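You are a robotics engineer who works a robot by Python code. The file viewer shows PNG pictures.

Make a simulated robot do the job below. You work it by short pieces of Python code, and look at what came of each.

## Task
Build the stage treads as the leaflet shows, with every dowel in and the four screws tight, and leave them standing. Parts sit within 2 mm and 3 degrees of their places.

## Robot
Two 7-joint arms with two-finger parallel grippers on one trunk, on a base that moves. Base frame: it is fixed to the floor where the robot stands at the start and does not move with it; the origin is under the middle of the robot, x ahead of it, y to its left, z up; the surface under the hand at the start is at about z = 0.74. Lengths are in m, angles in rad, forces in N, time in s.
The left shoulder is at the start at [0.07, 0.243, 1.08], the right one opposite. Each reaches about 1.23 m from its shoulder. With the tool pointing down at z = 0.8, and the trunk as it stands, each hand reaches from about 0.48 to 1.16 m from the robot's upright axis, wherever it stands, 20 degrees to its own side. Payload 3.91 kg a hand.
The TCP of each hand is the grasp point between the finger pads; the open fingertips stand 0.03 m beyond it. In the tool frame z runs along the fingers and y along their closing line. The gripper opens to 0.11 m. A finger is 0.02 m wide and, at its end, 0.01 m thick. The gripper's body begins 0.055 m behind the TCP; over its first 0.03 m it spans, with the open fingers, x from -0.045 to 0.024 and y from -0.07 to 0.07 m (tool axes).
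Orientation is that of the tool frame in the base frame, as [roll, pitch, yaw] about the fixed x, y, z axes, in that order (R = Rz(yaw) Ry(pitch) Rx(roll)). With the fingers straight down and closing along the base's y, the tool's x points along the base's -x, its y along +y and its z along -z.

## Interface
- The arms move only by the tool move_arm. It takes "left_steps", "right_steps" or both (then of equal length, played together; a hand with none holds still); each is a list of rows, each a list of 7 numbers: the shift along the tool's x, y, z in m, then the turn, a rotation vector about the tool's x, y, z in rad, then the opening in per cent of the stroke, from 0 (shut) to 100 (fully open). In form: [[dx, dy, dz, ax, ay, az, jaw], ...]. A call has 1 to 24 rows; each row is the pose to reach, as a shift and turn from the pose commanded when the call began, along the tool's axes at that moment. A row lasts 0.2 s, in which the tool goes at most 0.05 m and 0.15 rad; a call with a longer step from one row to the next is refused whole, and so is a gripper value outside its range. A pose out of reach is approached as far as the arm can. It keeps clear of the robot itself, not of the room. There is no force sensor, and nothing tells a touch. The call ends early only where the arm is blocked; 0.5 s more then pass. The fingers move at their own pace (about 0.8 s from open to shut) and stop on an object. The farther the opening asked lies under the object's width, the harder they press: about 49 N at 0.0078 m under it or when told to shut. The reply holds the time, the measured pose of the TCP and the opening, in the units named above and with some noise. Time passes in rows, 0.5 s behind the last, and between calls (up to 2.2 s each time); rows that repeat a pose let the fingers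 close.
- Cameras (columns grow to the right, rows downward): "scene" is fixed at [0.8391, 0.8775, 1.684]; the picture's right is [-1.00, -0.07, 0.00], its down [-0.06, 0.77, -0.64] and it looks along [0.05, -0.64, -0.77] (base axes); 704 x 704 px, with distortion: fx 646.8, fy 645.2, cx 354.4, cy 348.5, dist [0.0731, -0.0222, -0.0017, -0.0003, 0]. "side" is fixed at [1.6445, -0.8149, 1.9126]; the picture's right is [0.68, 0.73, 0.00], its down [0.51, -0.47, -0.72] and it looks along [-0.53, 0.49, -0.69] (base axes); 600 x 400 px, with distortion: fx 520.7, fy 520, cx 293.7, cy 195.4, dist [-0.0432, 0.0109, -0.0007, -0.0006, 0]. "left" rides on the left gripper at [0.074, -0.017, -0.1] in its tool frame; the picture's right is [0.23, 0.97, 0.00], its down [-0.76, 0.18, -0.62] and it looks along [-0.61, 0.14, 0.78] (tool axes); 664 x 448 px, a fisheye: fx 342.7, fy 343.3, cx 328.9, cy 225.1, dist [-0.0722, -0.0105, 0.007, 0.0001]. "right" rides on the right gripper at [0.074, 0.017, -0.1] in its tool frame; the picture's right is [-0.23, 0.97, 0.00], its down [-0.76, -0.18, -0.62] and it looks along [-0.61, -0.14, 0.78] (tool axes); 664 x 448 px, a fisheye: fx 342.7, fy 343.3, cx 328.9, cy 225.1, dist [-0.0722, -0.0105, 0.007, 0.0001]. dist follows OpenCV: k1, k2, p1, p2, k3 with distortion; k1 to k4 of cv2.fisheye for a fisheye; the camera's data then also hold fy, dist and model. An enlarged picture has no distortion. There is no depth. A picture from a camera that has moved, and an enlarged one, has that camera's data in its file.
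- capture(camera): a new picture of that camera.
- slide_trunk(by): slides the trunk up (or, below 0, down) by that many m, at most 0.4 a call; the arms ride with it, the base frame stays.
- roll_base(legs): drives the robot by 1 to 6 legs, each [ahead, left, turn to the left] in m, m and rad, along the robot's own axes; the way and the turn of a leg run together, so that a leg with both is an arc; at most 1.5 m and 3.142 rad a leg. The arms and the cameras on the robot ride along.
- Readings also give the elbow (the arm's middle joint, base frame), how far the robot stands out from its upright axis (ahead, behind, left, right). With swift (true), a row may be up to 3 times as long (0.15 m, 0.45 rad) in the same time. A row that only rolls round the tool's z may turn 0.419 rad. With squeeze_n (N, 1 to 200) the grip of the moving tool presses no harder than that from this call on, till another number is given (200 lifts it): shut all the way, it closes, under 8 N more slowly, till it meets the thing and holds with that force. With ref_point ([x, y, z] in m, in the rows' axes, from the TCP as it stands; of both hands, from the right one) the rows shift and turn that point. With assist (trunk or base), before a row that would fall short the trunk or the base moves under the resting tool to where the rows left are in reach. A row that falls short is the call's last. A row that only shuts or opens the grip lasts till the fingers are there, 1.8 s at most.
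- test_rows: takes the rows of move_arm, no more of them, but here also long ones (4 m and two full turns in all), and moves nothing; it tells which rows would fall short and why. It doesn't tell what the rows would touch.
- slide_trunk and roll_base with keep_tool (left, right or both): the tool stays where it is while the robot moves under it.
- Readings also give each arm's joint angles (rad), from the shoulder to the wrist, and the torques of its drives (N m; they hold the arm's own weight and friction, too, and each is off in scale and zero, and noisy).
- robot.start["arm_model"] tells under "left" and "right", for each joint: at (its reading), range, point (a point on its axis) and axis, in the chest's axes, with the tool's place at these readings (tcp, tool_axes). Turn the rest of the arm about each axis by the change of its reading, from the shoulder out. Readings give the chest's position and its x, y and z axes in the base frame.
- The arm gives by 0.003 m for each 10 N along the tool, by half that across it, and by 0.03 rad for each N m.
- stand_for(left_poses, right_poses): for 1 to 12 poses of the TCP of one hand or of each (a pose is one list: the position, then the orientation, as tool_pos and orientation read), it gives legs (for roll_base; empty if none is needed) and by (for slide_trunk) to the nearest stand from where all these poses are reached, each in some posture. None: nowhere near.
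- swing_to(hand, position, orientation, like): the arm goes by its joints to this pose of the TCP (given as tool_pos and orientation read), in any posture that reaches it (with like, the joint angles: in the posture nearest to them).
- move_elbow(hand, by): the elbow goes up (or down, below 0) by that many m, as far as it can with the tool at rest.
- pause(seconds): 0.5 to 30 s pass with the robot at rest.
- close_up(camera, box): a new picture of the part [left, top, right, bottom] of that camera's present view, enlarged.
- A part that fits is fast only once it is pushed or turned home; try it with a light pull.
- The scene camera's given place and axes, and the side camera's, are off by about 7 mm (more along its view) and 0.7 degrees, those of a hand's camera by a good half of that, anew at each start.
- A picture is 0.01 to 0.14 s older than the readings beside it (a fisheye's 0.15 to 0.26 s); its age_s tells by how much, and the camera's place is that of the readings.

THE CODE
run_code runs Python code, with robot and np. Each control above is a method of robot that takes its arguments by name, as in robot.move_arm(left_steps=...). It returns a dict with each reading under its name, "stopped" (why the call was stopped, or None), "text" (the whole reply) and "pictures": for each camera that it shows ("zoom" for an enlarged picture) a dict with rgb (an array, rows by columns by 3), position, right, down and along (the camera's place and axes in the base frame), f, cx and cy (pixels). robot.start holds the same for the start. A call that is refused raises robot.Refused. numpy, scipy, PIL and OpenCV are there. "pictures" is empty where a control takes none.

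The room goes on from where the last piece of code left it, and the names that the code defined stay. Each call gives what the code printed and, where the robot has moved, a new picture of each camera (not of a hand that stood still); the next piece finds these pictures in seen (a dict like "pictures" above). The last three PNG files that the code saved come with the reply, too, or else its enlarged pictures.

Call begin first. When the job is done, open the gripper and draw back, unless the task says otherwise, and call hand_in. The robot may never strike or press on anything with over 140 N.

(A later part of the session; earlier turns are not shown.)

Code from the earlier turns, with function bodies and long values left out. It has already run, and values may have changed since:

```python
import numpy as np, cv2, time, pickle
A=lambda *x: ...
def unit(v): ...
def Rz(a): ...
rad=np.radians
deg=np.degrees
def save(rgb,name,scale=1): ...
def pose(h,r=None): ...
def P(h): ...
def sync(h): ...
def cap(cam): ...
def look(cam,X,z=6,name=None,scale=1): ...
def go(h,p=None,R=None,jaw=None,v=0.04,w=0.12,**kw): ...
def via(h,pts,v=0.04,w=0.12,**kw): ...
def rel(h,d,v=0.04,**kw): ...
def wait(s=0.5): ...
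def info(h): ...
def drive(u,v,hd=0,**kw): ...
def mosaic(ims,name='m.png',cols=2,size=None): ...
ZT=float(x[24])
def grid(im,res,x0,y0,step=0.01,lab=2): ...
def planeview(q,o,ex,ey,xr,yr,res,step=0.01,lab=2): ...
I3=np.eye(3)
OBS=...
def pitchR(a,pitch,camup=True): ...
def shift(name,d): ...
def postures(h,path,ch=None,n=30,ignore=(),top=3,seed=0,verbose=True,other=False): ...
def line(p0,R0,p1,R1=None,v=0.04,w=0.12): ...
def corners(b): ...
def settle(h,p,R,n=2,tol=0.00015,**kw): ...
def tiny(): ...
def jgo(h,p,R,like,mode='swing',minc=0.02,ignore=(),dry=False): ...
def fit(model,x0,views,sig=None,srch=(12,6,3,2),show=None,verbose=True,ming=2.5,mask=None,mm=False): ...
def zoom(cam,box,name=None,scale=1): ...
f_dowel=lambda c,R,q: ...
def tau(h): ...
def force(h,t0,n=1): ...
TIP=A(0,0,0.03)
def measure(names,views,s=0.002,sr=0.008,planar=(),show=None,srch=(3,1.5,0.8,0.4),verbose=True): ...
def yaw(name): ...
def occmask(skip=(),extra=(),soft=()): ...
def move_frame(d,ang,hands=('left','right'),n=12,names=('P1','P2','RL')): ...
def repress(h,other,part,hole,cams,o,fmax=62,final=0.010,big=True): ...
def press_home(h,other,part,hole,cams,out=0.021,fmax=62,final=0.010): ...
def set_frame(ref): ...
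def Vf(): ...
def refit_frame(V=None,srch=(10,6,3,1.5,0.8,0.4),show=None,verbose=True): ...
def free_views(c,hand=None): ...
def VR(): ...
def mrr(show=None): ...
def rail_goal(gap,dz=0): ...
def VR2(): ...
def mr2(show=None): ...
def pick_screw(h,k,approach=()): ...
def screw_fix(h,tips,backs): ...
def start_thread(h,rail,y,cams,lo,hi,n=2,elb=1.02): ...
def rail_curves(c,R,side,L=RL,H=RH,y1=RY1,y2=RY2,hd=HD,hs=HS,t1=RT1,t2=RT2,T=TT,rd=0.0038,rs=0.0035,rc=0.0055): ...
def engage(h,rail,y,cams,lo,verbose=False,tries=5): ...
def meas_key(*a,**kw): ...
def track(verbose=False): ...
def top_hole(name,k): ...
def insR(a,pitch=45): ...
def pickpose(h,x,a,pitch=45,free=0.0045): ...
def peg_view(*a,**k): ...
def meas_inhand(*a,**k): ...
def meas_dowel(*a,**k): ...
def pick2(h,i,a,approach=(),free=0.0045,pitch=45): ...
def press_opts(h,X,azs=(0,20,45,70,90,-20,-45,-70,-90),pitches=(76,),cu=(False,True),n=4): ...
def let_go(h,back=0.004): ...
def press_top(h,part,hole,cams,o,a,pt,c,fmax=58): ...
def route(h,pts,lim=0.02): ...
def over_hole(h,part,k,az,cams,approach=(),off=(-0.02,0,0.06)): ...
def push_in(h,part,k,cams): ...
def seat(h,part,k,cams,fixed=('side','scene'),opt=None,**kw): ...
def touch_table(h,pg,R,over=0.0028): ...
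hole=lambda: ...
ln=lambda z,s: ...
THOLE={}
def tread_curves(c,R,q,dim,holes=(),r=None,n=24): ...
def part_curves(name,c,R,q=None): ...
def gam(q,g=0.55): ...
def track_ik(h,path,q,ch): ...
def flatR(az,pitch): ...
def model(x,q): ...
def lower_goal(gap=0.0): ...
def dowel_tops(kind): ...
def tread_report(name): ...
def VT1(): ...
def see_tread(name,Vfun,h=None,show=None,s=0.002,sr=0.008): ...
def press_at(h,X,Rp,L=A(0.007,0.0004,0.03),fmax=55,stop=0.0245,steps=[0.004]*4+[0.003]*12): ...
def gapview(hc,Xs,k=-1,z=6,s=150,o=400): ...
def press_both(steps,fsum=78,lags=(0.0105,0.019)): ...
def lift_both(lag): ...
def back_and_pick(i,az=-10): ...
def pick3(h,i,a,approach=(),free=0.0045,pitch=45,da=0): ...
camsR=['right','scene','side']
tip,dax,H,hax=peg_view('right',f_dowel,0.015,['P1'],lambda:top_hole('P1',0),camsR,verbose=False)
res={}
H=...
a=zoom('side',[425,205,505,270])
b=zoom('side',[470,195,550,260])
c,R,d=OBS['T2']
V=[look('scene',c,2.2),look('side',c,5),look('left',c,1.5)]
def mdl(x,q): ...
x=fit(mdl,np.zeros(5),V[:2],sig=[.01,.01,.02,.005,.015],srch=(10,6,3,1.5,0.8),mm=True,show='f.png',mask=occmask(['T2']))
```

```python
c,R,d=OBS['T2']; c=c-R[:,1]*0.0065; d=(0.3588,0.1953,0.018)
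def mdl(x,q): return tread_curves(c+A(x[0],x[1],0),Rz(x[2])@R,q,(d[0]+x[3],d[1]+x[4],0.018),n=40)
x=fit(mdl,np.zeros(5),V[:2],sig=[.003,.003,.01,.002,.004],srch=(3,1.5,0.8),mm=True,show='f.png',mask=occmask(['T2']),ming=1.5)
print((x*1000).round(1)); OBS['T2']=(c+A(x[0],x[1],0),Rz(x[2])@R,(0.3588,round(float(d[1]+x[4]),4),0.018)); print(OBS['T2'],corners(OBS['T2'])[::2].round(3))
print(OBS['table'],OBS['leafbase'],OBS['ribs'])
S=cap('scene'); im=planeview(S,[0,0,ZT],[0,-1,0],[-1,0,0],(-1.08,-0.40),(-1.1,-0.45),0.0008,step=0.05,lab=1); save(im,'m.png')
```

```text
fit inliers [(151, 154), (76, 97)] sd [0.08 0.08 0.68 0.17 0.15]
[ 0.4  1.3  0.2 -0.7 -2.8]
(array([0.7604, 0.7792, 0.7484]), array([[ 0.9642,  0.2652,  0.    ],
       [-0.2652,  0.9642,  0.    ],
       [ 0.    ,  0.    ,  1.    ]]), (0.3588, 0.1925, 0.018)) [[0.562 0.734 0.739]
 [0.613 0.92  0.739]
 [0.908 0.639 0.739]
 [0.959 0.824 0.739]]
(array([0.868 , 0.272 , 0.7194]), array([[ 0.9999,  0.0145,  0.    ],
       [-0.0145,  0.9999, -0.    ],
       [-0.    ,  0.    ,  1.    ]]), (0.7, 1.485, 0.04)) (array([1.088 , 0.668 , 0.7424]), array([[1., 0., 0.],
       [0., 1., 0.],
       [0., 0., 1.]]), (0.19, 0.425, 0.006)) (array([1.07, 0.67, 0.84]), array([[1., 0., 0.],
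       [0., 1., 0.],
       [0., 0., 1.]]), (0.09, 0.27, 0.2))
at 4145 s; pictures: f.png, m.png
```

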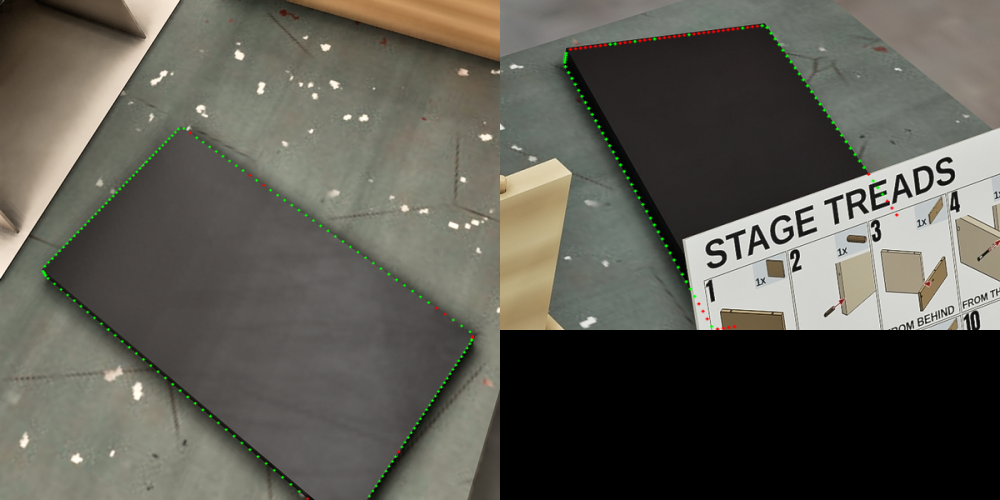

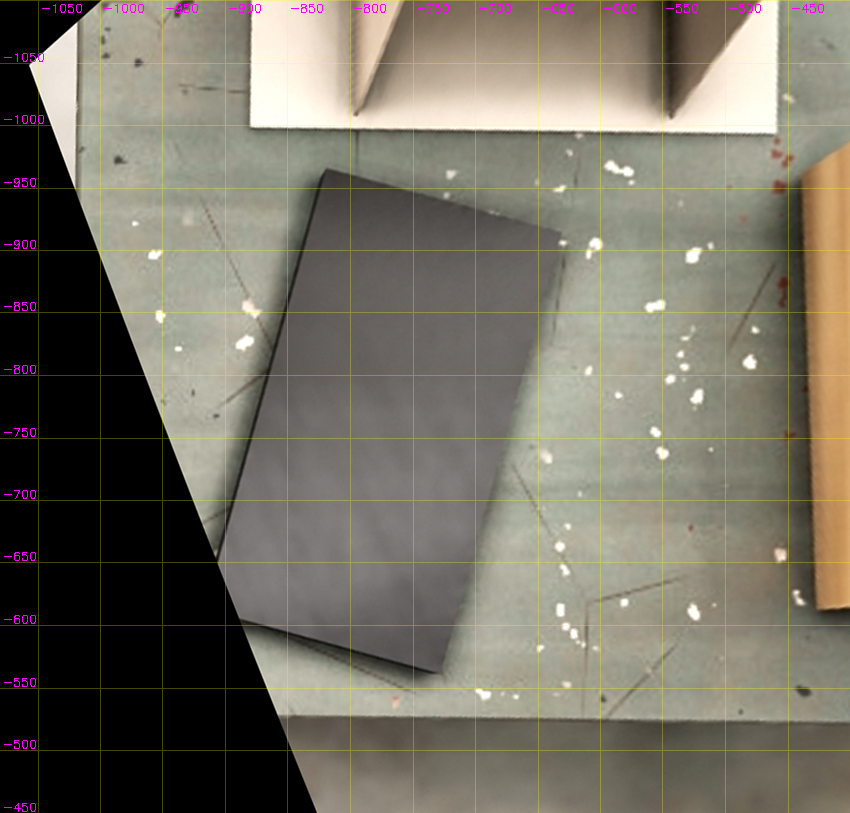

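```python
tiny()
OBS['T2']=(OBS['T2'][0],OBS['T2'][1],(0.3588,0.1935,0.018))
via('right',[(A(0.66,-0.25,1.16),None)])
drive(-0.01,0.42)
c,R,d=OBS['T2']; ax=R[:,0]; az=np.arctan2(ax[1],ax[0]); Rh=pitchR(az,90,False)
ph=c+ax*(d[0]/2+0.0102+0.008); ph[2]=ZT+0.004+0.03
pts=[(A(0.80,0.76,1.0),pitchR(az,80,False),85),(ph+A(0,0,0.06),Rh),(ph,Rh),(ph-ax*0.17,Rh)]
print(ph); route('left',pts,0.04); info('left')
```

```text
base [-0.0101  0.4212 -0.0098]
[0.9509 0.7268 0.7734]
route {('finger', 'table'): (0.004, 15), ('arm', 'leaflet'): (0.0345, 14), ('hand', 'leaflet'): (0.0348, 14), ('finger', 'T2'): (-0.004, 16), ('finger', 'leafbase'): (0.0172, 15), ('arm', 'ribs'): (0.0317, 15), ('hand', 'ribs'): (0.0231, 15), ('finger', 'ribs2'): (0.0283, 15)} [ 0.56  0.63 -0.8   1.33  0.83 -1.42  0.18] marg 0.29 j6 1.33
left p [0.5621 0.8903 1.121 ] z [ 0.345 -0.001 -0.939] x [-0.938  0.019 -0.345] w 28.0 err [0. 0. 0.] [0. 0. 0.] q [ 0.11  1.5  -0.38  2.28  1.08 -1.16  0.81] elb [0.11 1.2  1.39]
at 4149 s; pictures: scene, right, left, side, t.png
```

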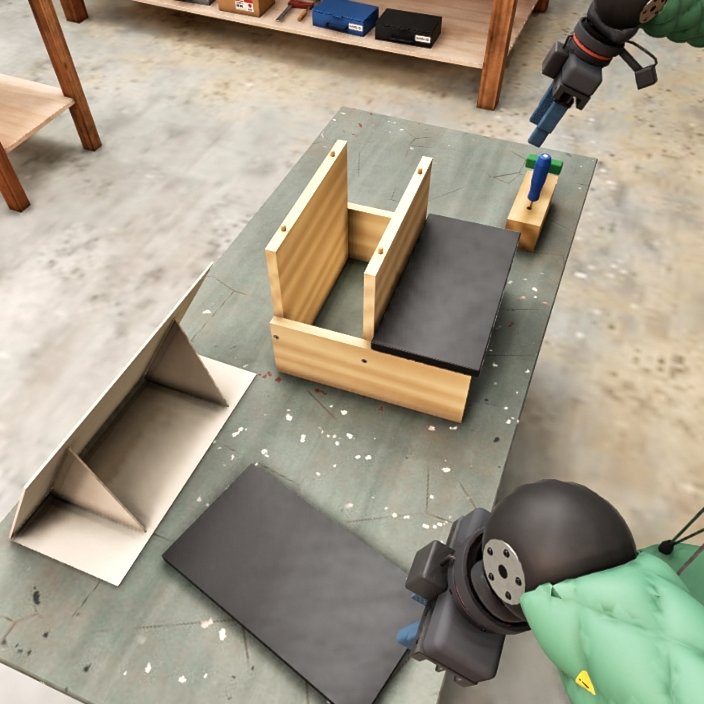

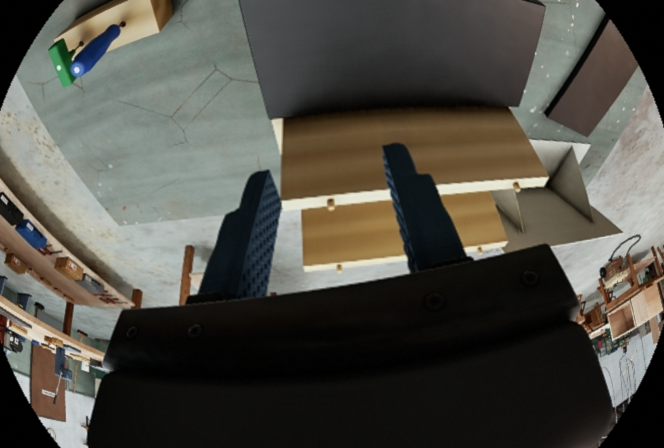

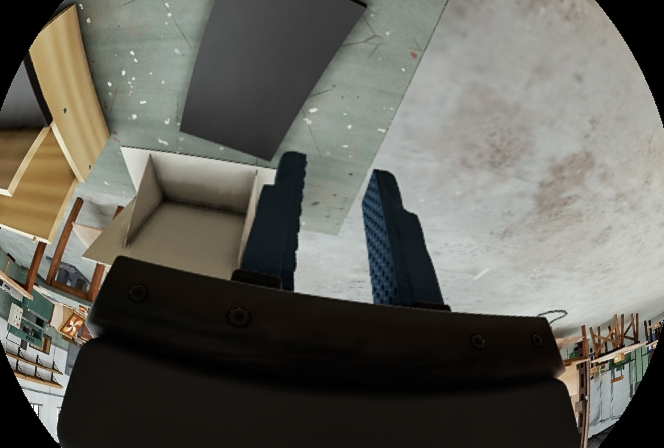

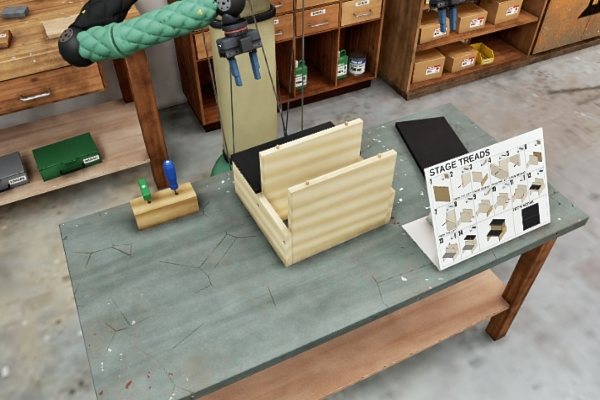

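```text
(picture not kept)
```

```python
tiny()
Rh=pitchR(az,80,False); tip=c+ax*(d[0]/2+0.021); tip[2]=ZT+0.006; ph=tip-Rh@TIP
pts=[(A(0.78,0.77,1.0),Rh,80),(ph+A(-0.03,0.008,0.10),Rh),(ph+A(0,0,0.035),Rh)]
route('left',pts+[(ph,Rh)],0.05); via('left',pts); sync('left'); settle('left',ph+A(0,0,0.035),Rh,1); wait(0.6)
V=[look('scene',tip,4),look('left',tip,1.5)]
measure(['T2'],V,s=0.002,planar=('T2',),show='f.png'); info('left')
c2,R2,_=OBS['T2']; p,Rt=pose('left'); print('finger tips beyond end',[((p+Rt@A(0.0102,s*0.049,0.03)-c2)@R2[:,0]-d[0]/2).round(4) for s in(-1,1)])
```

```text
route {('finger', 'table'): (0.0043, 14), ('finger', 'T2'): (0.0094, 14), ('finger', 'leafbase'): (0.0155, 14), ('hand', 'ribs'): (0.0358, 14), ('finger', 'ribs'): (0.0474, 13), ('finger', 'ribs2'): (0.0274, 13)} [ 0.77  0.4  -0.8   0.88  0.78 -1.2   0.01] marg 0.30 j6 1.20
inl [(24, 24), (120, 120)] | d [-0.7, -0.3, 0.0, 0.0, 0.0, -0.6] [0.6, -1.9, 0.2, -0.2, 0.1, 0.3] | sd [0.12, 0.3, 0.01] [0.21, 0.21, 0.15]
left p [0.9486 0.7312 0.8102] z [ 0.168 -0.048 -0.985] x [-0.95   0.26  -0.174] w 87.6 err [0.  3.7 0.2] [-2. -0.  1.] q [ 0.78  0.44 -0.81  0.97  0.8  -1.25  0.04] elb [0.43 0.86 1.1 ]
finger tips beyond end [np.float64(0.0107), np.float64(0.0105)]
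at 4155 s; pictures: scene, left, side, t.png, f.png
```

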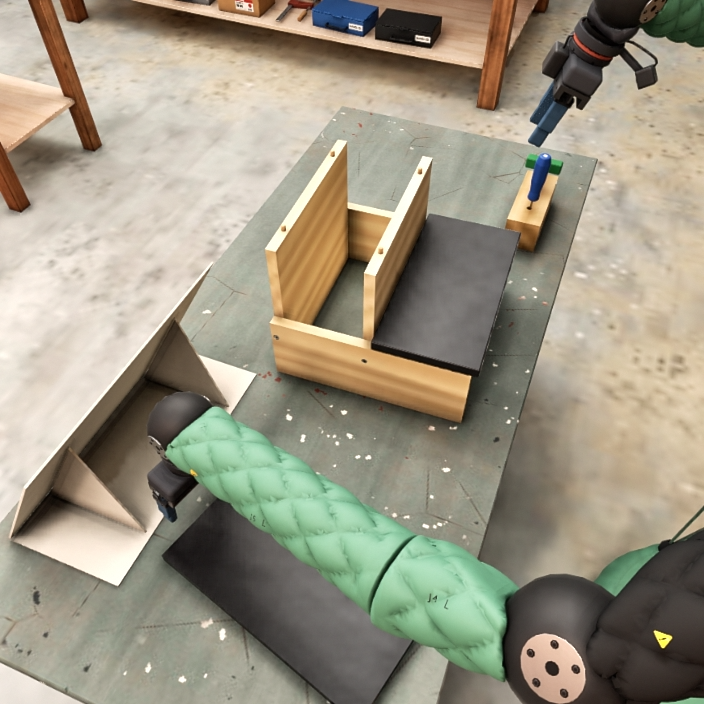

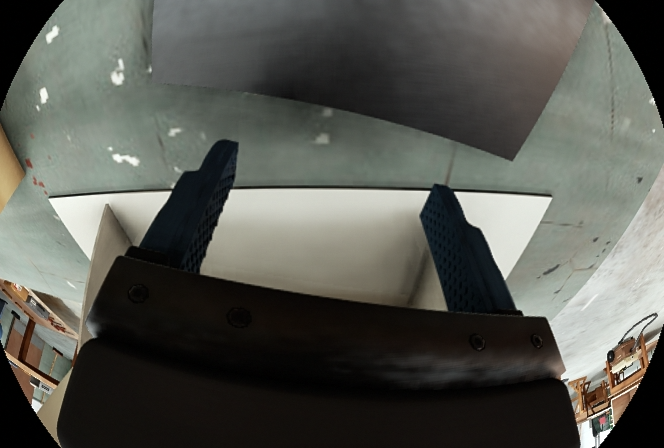

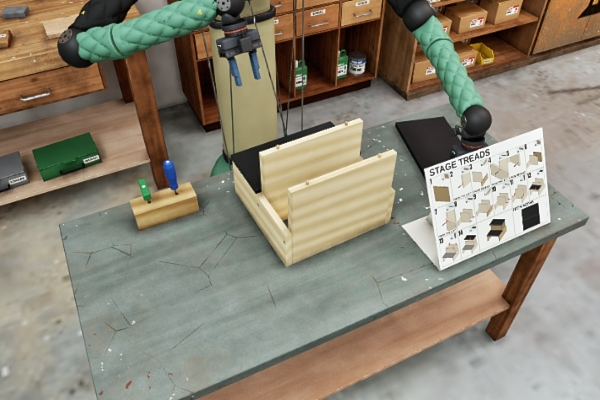

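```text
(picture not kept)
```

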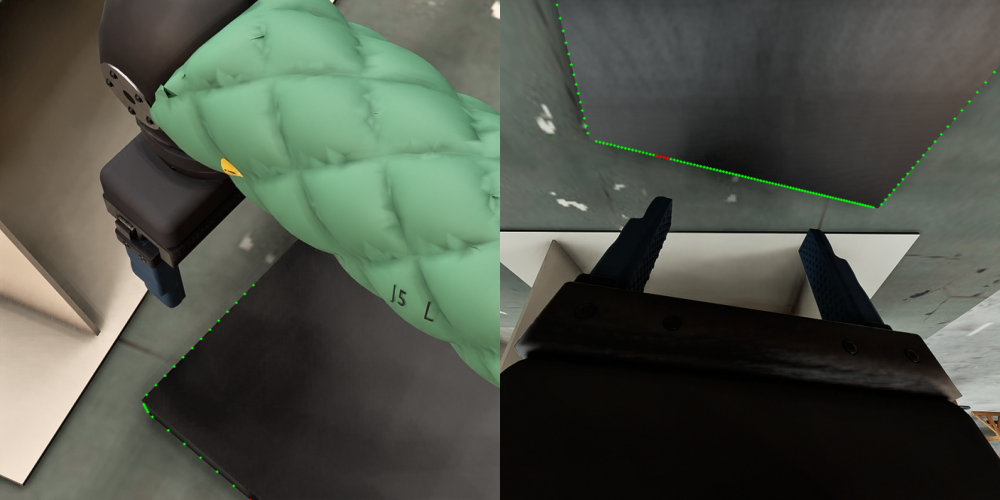

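```python
tiny()
rel('left',[0,0,-0.033],v=0.01,safe=False); settle('left',ph,Rh,1,tol=0.001); info('left')
t0=tau('left'); rel('left',-ax*0.016,v=0.004,safe=False); print(force('left',t0).round(1)); rel('left',-ax*0.08,v=0.008,safe=False); print(force('left',t0).round(1)); info('left')
shift('T2',-ax*0.088); wait(0.6)
measure(['T2'],[look('scene',OBS['T2'][0],2.2),look('side',OBS['T2'][0],5)],s=0.003,sr=0.02,planar=('T2',),show='f.png',srch=(5,3,1.5,0.8)); print(OBS['T2'][0],yaw('T2'))
```

```text
left p [0.9498 0.7265 0.7739] z [ 0.168 -0.047 -0.985] x [-0.95   0.26  -0.174] w 87.6 err [ 2.   3.5 -0.2] [-1.  1.  2.] q [ 0.78  0.4  -0.81  0.89  0.79 -1.19  0.02] elb [0.44 0.85 1.1 ]
[-0.8  1.3 -1.2]
[-1.7  3.4 -5.5]
left p [0.857  0.7536 0.7733] z [ 0.167 -0.05  -0.985] x [-0.95   0.258 -0.174] w 87.6 err [ 1.7  5.1 -0.8] [-5.  2.  3.] q [ 0.62  0.57 -0.8   1.22  0.8  -1.24  0.14] elb [0.36 0.93 1.07]
inl [(5, 24), (71, 74)] | d [1.1, 2.4, 0.0, 0.0, 0.0, 1.7] | sd [0.22, 0.16, 0.01]
[0.6759 0.8047 0.7484] -0.26731397116412653
at 4161 s; pictures: scene, left, side, t.png, f.png
```

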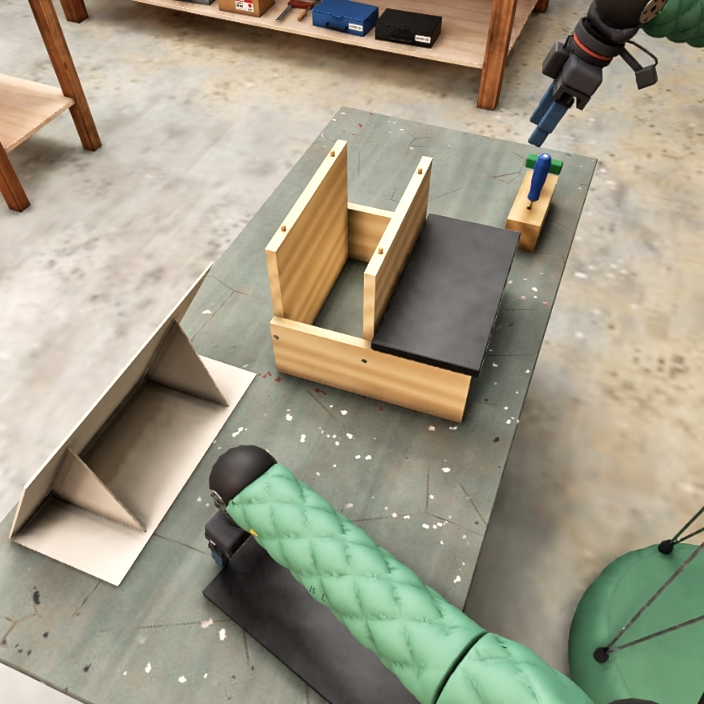

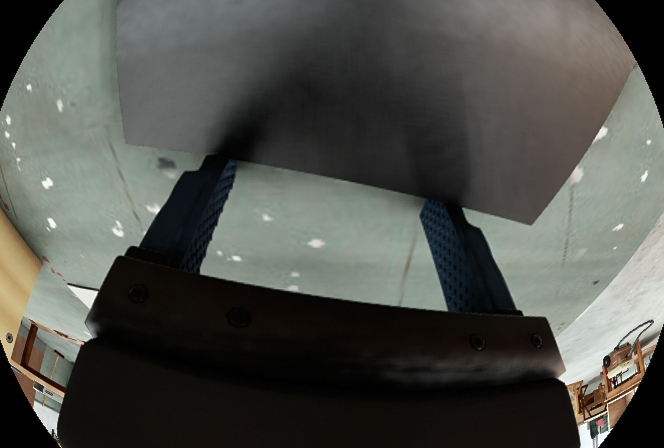

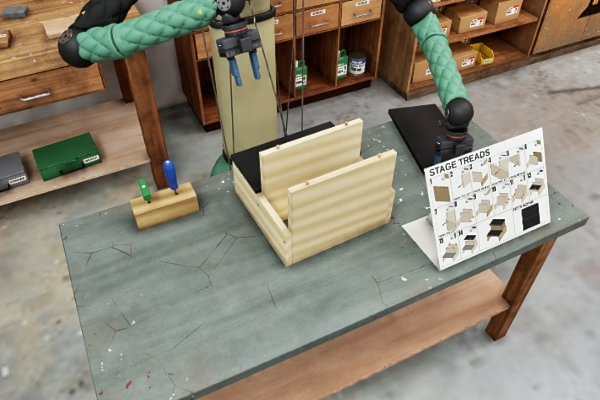

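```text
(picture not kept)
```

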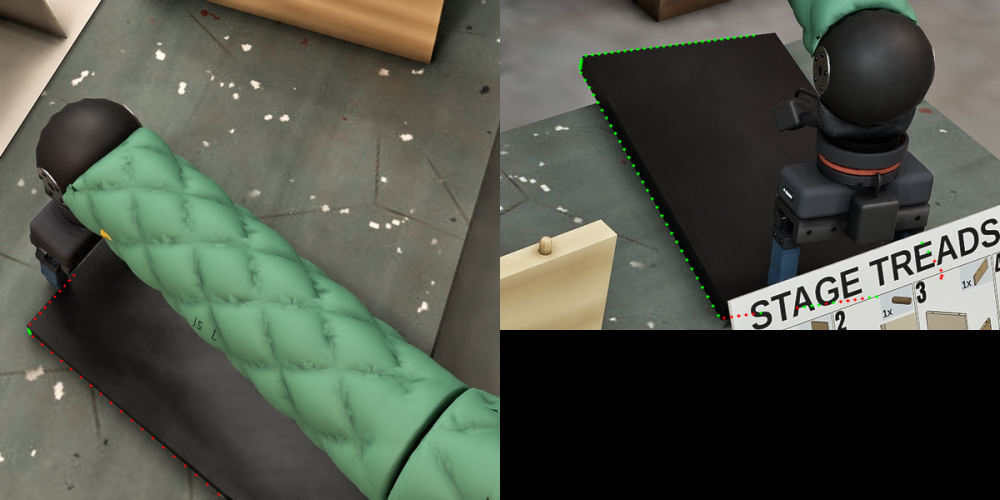

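```python
tiny()
rel('left',-ax*0.079,v=0.008,safe=False); shift('T2',-ax*0.079)
rel('left',ax*0.01,v=0.005,safe=False); rel('left',[0,0,0.05],v=0.02,safe=False)
via('left',[(A(0.70,0.60,1.0),Rh)]); wait(0.6)
measure(['T2'],[look('scene',OBS['T2'][0],2.2),look('side',OBS['T2'][0],5)],s=0.003,sr=0.02,planar=('T2',),show='f.png',srch=(5,3,1.5,0.8)); print(OBS['T2'][0],yaw('T2'),corners(OBS['T2'])[::2].round(3)); info('left')
c,R,d=OBS['T2']; ax=R[:,0]; azd=deg(yaw('T2')); pg=c-ax*(d[0]/2-0.045)
for nm,Rg in (('camL',flatR(azd,0)),('camR',flatR(azd,0)@Rz(np.pi))):
    print(nm); path=[(pg-ax*0.12-A(0,0,0.06),Rg,40)]+line(pg-ax*0.12-A(0,0,0.06),Rg,pg-ax*0.12)+line(pg-ax*0.12,Rg,pg)
    postures('left',path,ignore=['T2'])
```

```text
inl [(54, 59), (92, 114)] | d [2.4, -0.9, 0.0, 0.0, 0.0, 0.1] | sd [0.12, 0.14, 0.01]
[0.6022 0.8247 0.7484] -0.26718272577680974 [[0.404 0.779 0.739]
 [0.455 0.965 0.739]
 [0.75  0.684 0.739]
 [0.801 0.871 0.739]]
left p [0.7044 0.6051 0.9974] z [ 0.166 -0.046 -0.985] x [-0.95   0.26  -0.172] w 87.6 err [ 4.4  5.1 -2.6] [-0.  2.  1.] q [ 0.58  0.66 -0.78  1.94  0.79 -1.69  0.59] elb [0.33 0.97 1.08]
camL
 1.64 [ 0.15  1.08 -1.58  1.52  1.39  1.34 -1.97] -> [ 0.27  1.13 -1.52  1.66  1.48  1.16 -2.04] marg 0.67 j6 j6 1.16 clr 0.192 self 0.24 jump 0.08
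 1.64 [ 0.4   1.06 -1.94  1.52 -1.62 -1.47  1.16] -> [ 0.54  1.11 -1.88  1.66 -1.55 -1.28  1.09] marg 0.54 j6 j6 1.28 clr 0.192 self 0.25 jump 0.08
 1.64 [-0.17  1.05 -1.12  1.52  1.21  1.17 -1.92] -> [-0.07  1.08 -1.05  1.66  1.31  0.98 -2.01] marg 0.81 j4 j6 0.98 clr 0.192 self 0.23 jump 0.08
camR
 1.64 [ 0.34  1.07 -1.84  1.52  1.49  1.43  1.16] -> [ 0.47  1.12 -1.79  1.66  1.56  1.25  1.09] marg 0.57 j6 j6 1.25 clr 0.192 self 0.25 jump 0.08
 1.64 [ 0.17  1.08 -1.61  1.52 -1.74 -1.35 -1.97] -> [ 0.29  1.13 -1.55  1.66 -1.66 -1.17 -2.04] marg 0.66 j6 j6 1.17 clr 0.192 self 0.24 jump 0.08
 1.64 [-0.52  0.85 -0.51  1.52  0.82  0.92  1.41] -> [-0.43  0.86 -0.45  1.66  0.91  0.7   1.32] marg 0.51 j1 j6 0.70 clr 0.192 self 0.20 jump 0.08
at 4168 s; pictures: scene, left, side, t.png, f.png
```

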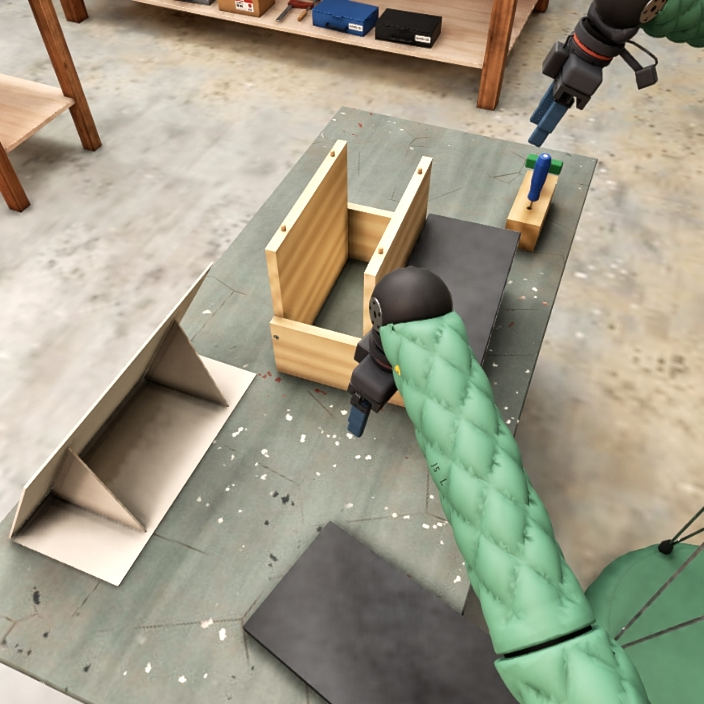

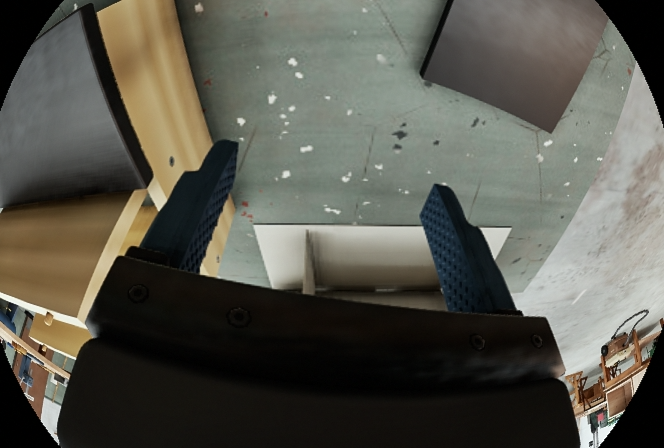

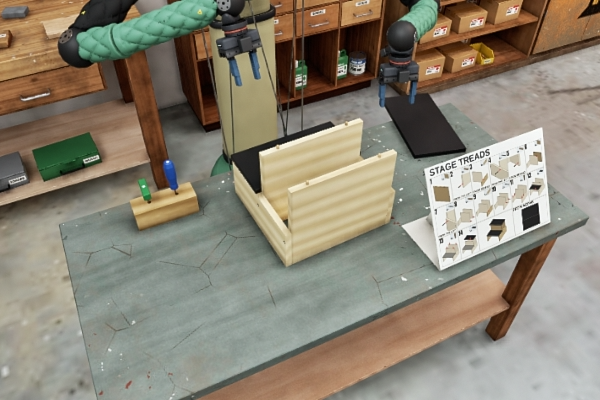

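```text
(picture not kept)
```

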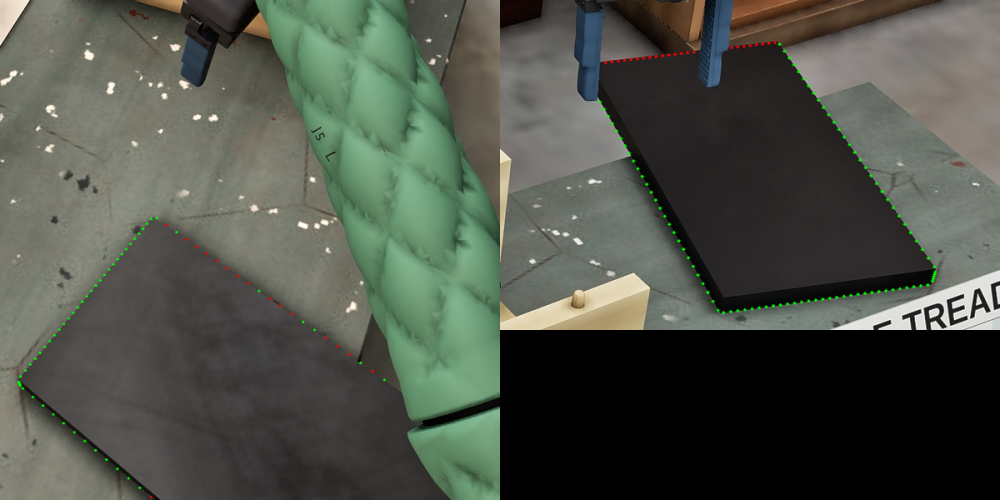

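```python
def upper_goal(gap=0.0,yoff=0.007):
    Hs=np.array([top_hole(n,k)[0] for n in('P2','P1') for k in(0,1)]); m=Hs.mean(0); xv=unit((Hs[0]+Hs[2]-Hs[1]-Hs[3])*A(1,1,0)); yv=np.cross([0,0,1],xv); R=np.stack([xv,yv,A(0,0,1)],1)
    return m-R@A(0,yoff,-0.009-gap),R
cg,Rg_=upper_goal(0.03); print(cg,Rg_.round(3)); azg=deg(np.arctan2(Rg_[1,0],Rg_[0,0])); pm=cg-Rg_[:,0]*(d[0]/2-0.045)
for nm,F in (('camL',I3),('camR',Rz(np.pi))):
    fr=lambda a:flatR(a,0)@F
    pts=[(pg-ax*0.12,fr(azd)),(pg,fr(azd)),(A(0.58,0.83,0.85),fr(-22)),(A(0.70,0.80,1.0),fr(-45)),(A(0.80,0.70,1.10),fr(-70)),(pm+A(0,0,0.03),fr(azg)),(pm-A(0,0,0.03),fr(azg))]
    path=[pts[0]+(40,)]
    for a,b in zip(pts,pts[1:]): path+=line(a[0],a[1],b[0],b[1])
    print(nm); postures('left',path,ignore=['T2'],top=4)
```

```text
[0.8698 0.2574 1.0597] [[ 0.036  0.999  0.   ]
 [-0.999  0.036  0.   ]
 [-0.    -0.     1.   ]]
camL
 1.59 [ 0.19  1.18 -1.61  1.68  1.42  1.33 -2.02] -> [ 1.24  0.5  -1.82  1.25  0.33  0.82 -0.67] marg 0.68 j6 j6 0.59 clr 0.120 self 0.25 jump 0.18
 1.56 [-0.03  1.18 -1.33  1.68  1.34  1.24 -2.01] -> [ 1.17  0.51 -1.7   1.25  0.18  0.81 -0.58] marg 0.70 j4 j6 0.55 clr 0.120 self 0.24 jump 0.19
 1.52 [-0.59  0.96 -0.5   1.68  0.96  0.91 -1.84] -> [ 1.06  0.51 -1.5   1.25 -0.06  0.8  -0.43] marg 0.54 j1 j6 0.46 clr 0.120 self 0.20 jump 0.18
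 1.49 [-0.66  0.22  0.33  1.68 -0.58  0.73 -0.72] -> [ 0.71  0.37 -0.82  1.25 -0.84  0.97  0.  ] marg 0.47 j1 j6 0.38 clr 0.120 self 0.06 jump 0.10
camR
 1.60 [ 0.39  1.17 -1.87  1.68  1.49  1.41  1.11] -> [ 1.32  0.47 -1.97  1.25  0.5   0.85  2.38] marg 0.59 j7 j6 0.64 clr 0.120 self 0.25 jump 0.16
 1.49 [ 0.55  1.14 -2.08  1.68 -1.59 -1.48 -2.04] -> [ 1.4   0.44 -2.11  1.25 -2.48 -0.9  -0.85] marg 0.38 j5 j6 0.70 clr 0.119 self 0.25 jump 0.15
 1.28 [-0.49  1.04 -0.67  1.68  1.08  0.99  1.24] -> [ 1.08  0.51 -1.53  1.25 -0.02  0.8   2.68] marg 0.26 j7 j6 0.48 clr 0.120 self 0.21 jump 0.18
 1.26 [ 0.72  1.09 -2.33  1.68  1.64  1.59  1.11] -> [ 1.49  0.37 -2.31  1.25  0.88  0.98  2.18] marg 0.15 j3 j6 0.81 clr 0.120 self 0.25 jump 0.13
at 4168 s; pictures: none, as the robot has not moved
```

```python
tiny()
fr=lambda a:flatR(a,0)
via('left',[(A(0.60,0.85,1.02),Rh,40)])
jgo('left',A(0.44,1.02,0.95),fr(-25),[0.19,1.3,-1.61,1.9,1.42,1.33,-2.02],dry=True)
jgo('left',A(0.44,1.02,0.95),fr(-25),[0.19,1.3,-1.61,1.9,1.42,1.33,-2.02]); info('left')
pv=pg-ax*0.11-R[:,1]*0.04-A(0,0,0.075)
pts=[(A(0.34,0.98,0.82),fr(-20)),(pg-ax*0.15-A(0,0,0.075),fr(azd)),(pv,fr(azd))]
route('left',pts,0.05)
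```

```text
[ 0.36  1.59 -1.54  1.87  1.22  1.1  -1.68] 19 {}
left p [0.4389 1.0212 0.9499] z [ 0.905 -0.425 -0.003] x [0.425 0.905 0.   ] w 44.2 err [-1.1  1.2 -0.1] [ 1.  3. -2.] q [ 0.14  1.58 -1.32  1.86  1.22  1.11 -1.68] elb [0.08 1.2  1.41]
route {('finger', 'T2'): (0.0484, 11)} [ 0.02  1.03 -1.41  1.53  1.34  1.26 -2.02] marg 0.67 j6 1.14
at 4175 s; pictures: scene, left, side, t.png
```

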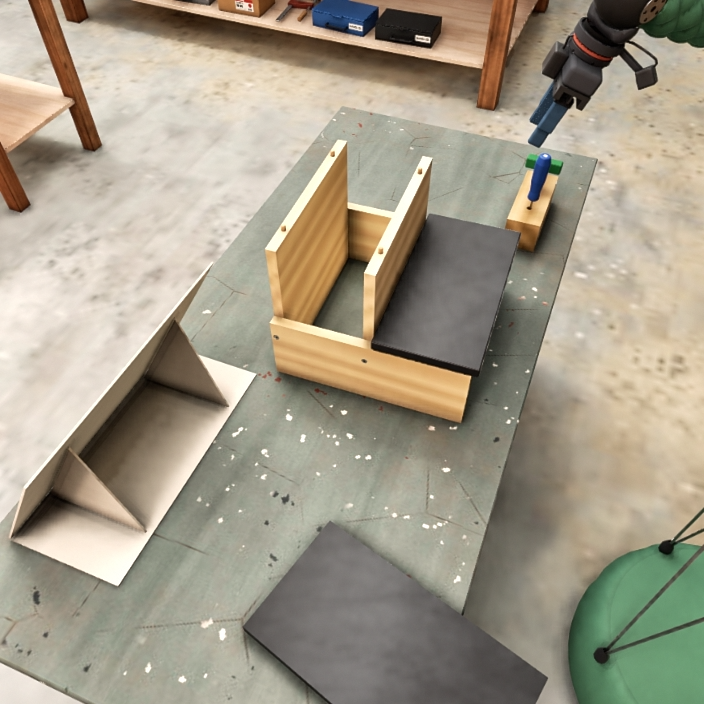

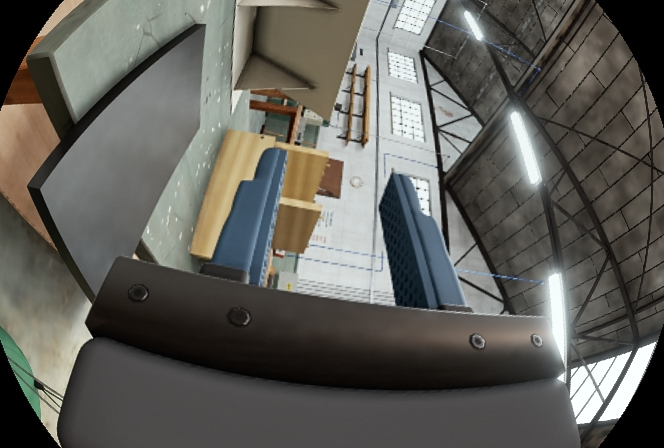

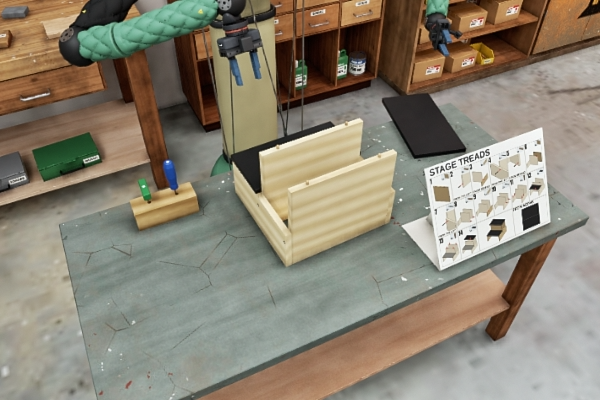

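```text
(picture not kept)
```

```python
tiny()
pv=pg-ax*0.11-R[:,1]*0.09-A(0,0,0.085)
pts=[(A(0.34,0.98,0.82),fr(-20)),(pg-ax*0.15-A(0,0,0.085),fr(azd)),(pv,fr(azd),0)]
via('left',pts); wait(0.7)
q=look('left',c+R@A(-0.13,-0.02,-0.009),1.5); qs=look('side',c,5)
measure(['T2'],[q,qs,look('scene',c,2.2)],s=0.002,planar=('T2',),show='f.png'); c,R,d=OBS['T2']
im=planeview(gam(q),c-R[:,2]*0.009,-R[:,1],-R[:,0],(-0.12,0.12),(0.07,0.20),0.0002,step=0.01,lab=2); save(im,'m.png')
```

```text
inl [(203, 287), (97, 130), (57, 80)] | d [0.1, 0.4, 0.0, 0.0, 0.0, -0.0] [2.0, -1.9, -0.0, -0.3, -0.1, -0.4] | sd [0.12, 0.11, 0.01] [0.33, 0.34, 0.27]
at 4179 s; pictures: scene, left, side, t.png, f.png, m.png
```

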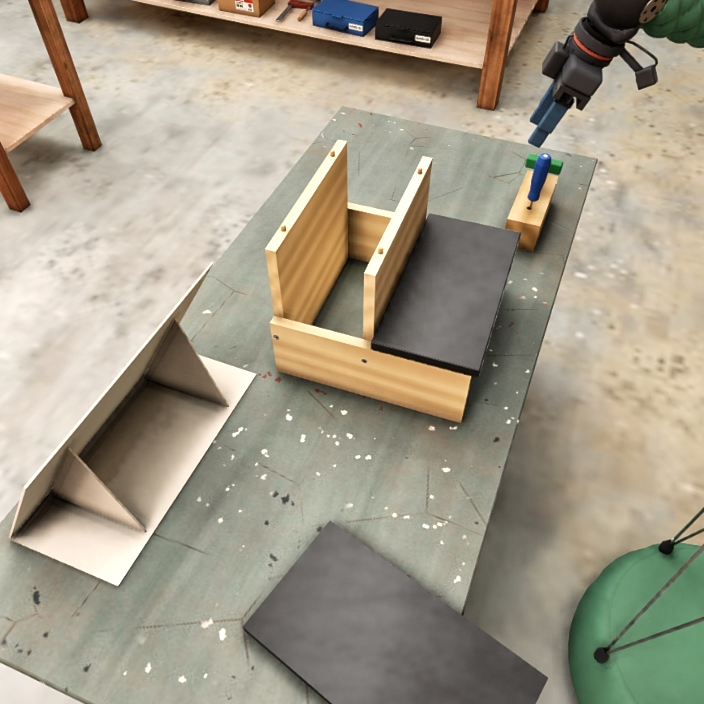

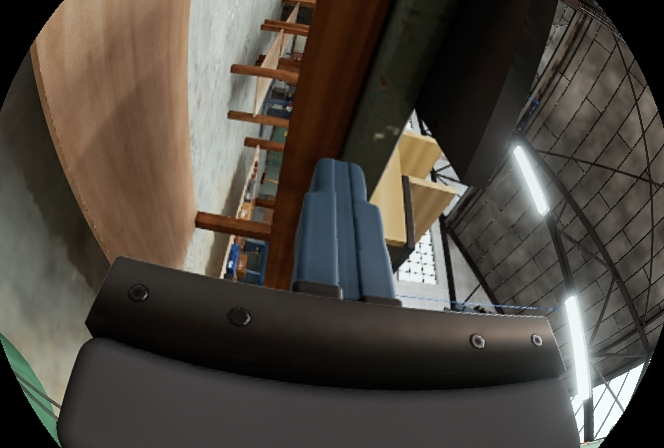

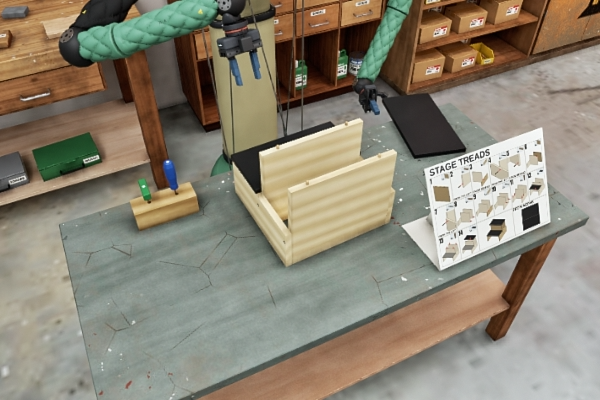

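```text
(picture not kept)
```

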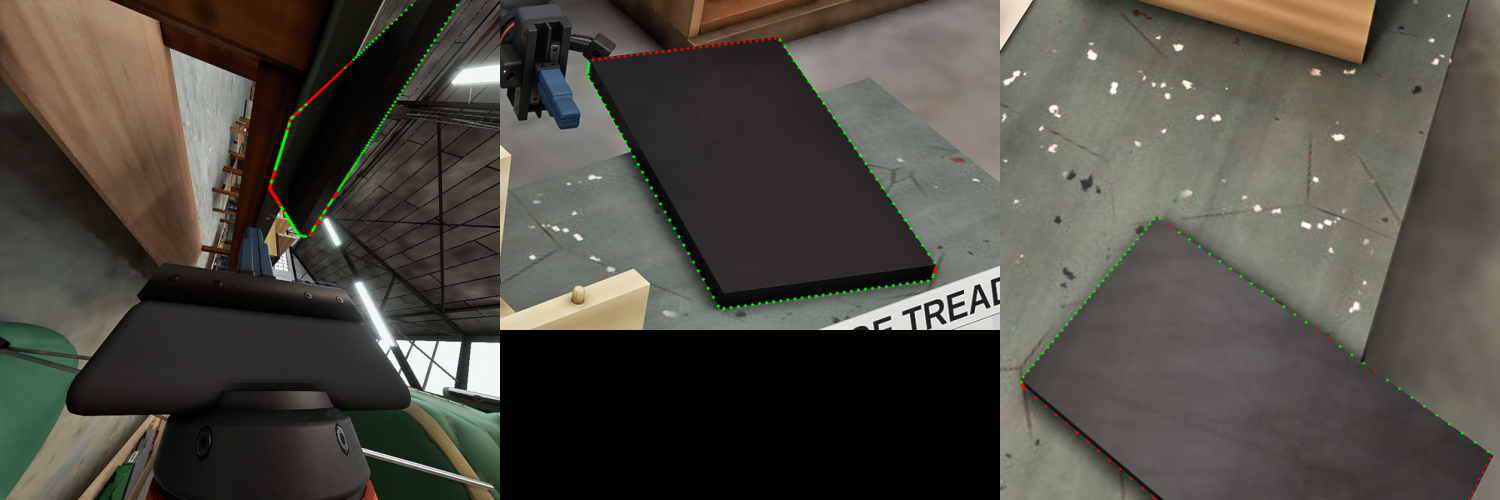

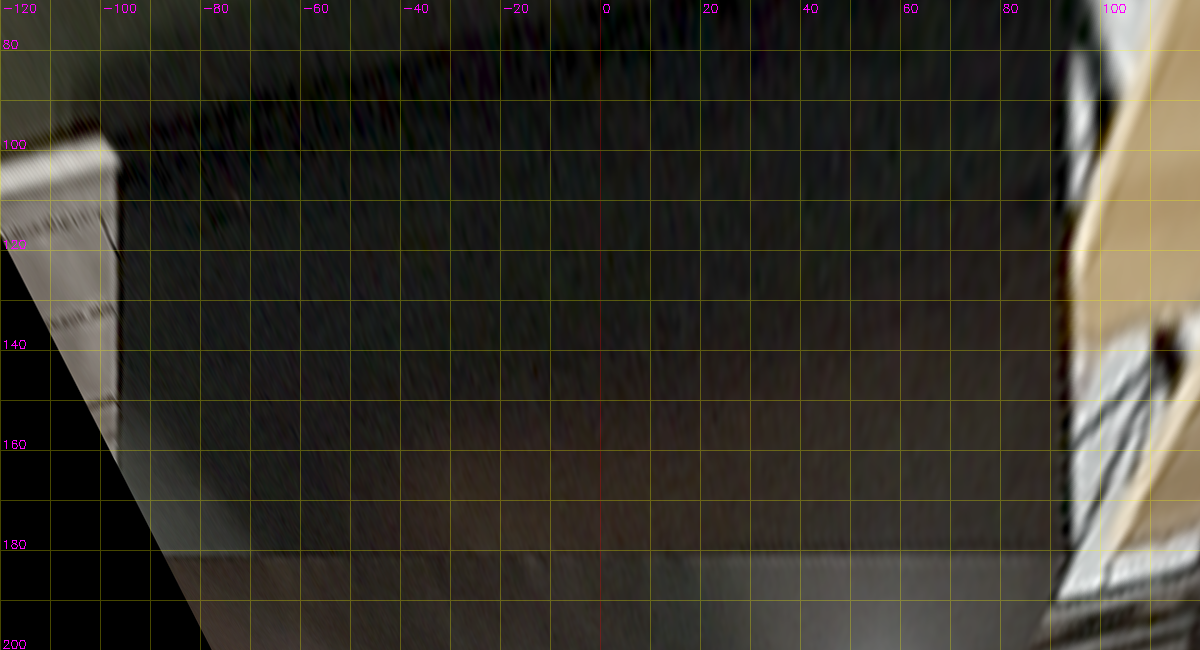

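```python
tiny()
ims=[]
def stretch(im,lo=1,hi=90):
    a,b=np.percentile(im,lo),np.percentile(im,hi); return (np.clip((im.astype(float)-a)/(b-a+1e-6),0,1)*200).astype(np.uint8)
for y,pv in ((-0.08,pg-ax*0.06-R[:,1]*0.09-A(0,0,0.10)),(0.08,pg-ax*0.06+R[:,1]*0.07-A(0,0,0.10))):
    go('left',pv,fr(azd)); wait(0.7)
    X=c+R@A(-0.110,y,-0.009); q=look('left',X,4)
    im=planeview(q,c-R[:,2]*0.009,-R[:,1],-R[:,0],(-y-0.03,-y+0.03),(0.085,0.135),0.0001,step=0)
    ims+=[grid(stretch(cv2.GaussianBlur(im,(0,0),3),1,65),0.0001,-y-0.03,0.085,0.01,1),cv2.resize(stretch(q['rgb'],1,50),(500,500))]
mosaic(ims,'m.png',2)
```

```text
at 4184 s; pictures: scene, left, side, t.png, m.png
```

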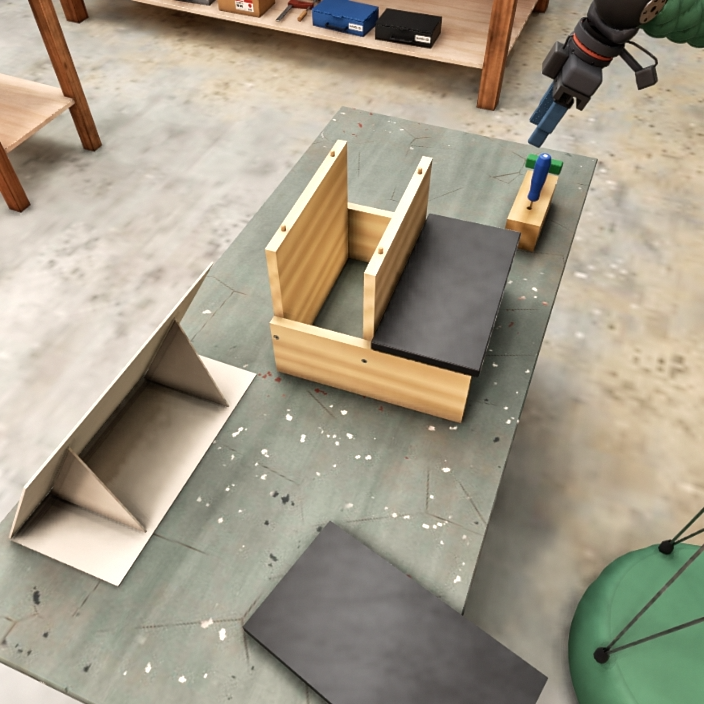

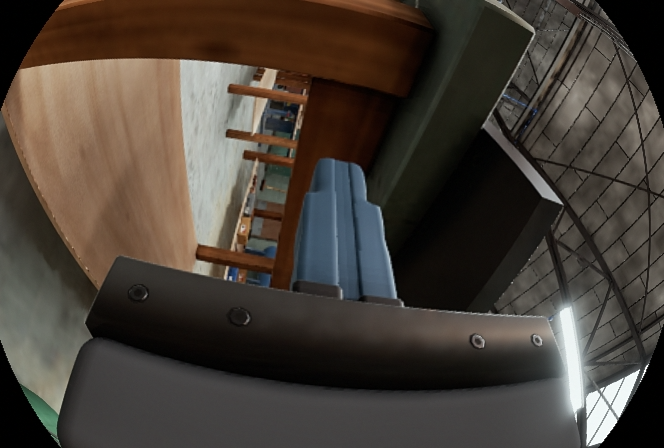

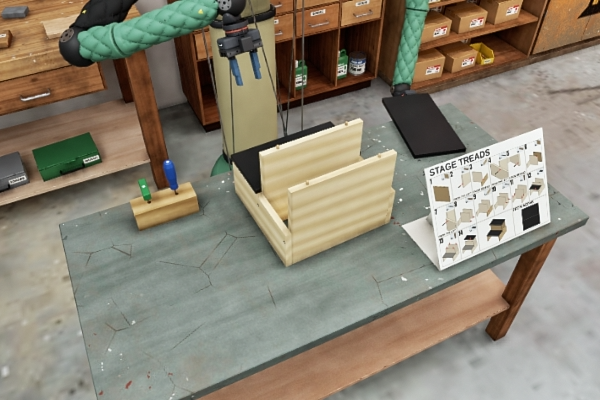

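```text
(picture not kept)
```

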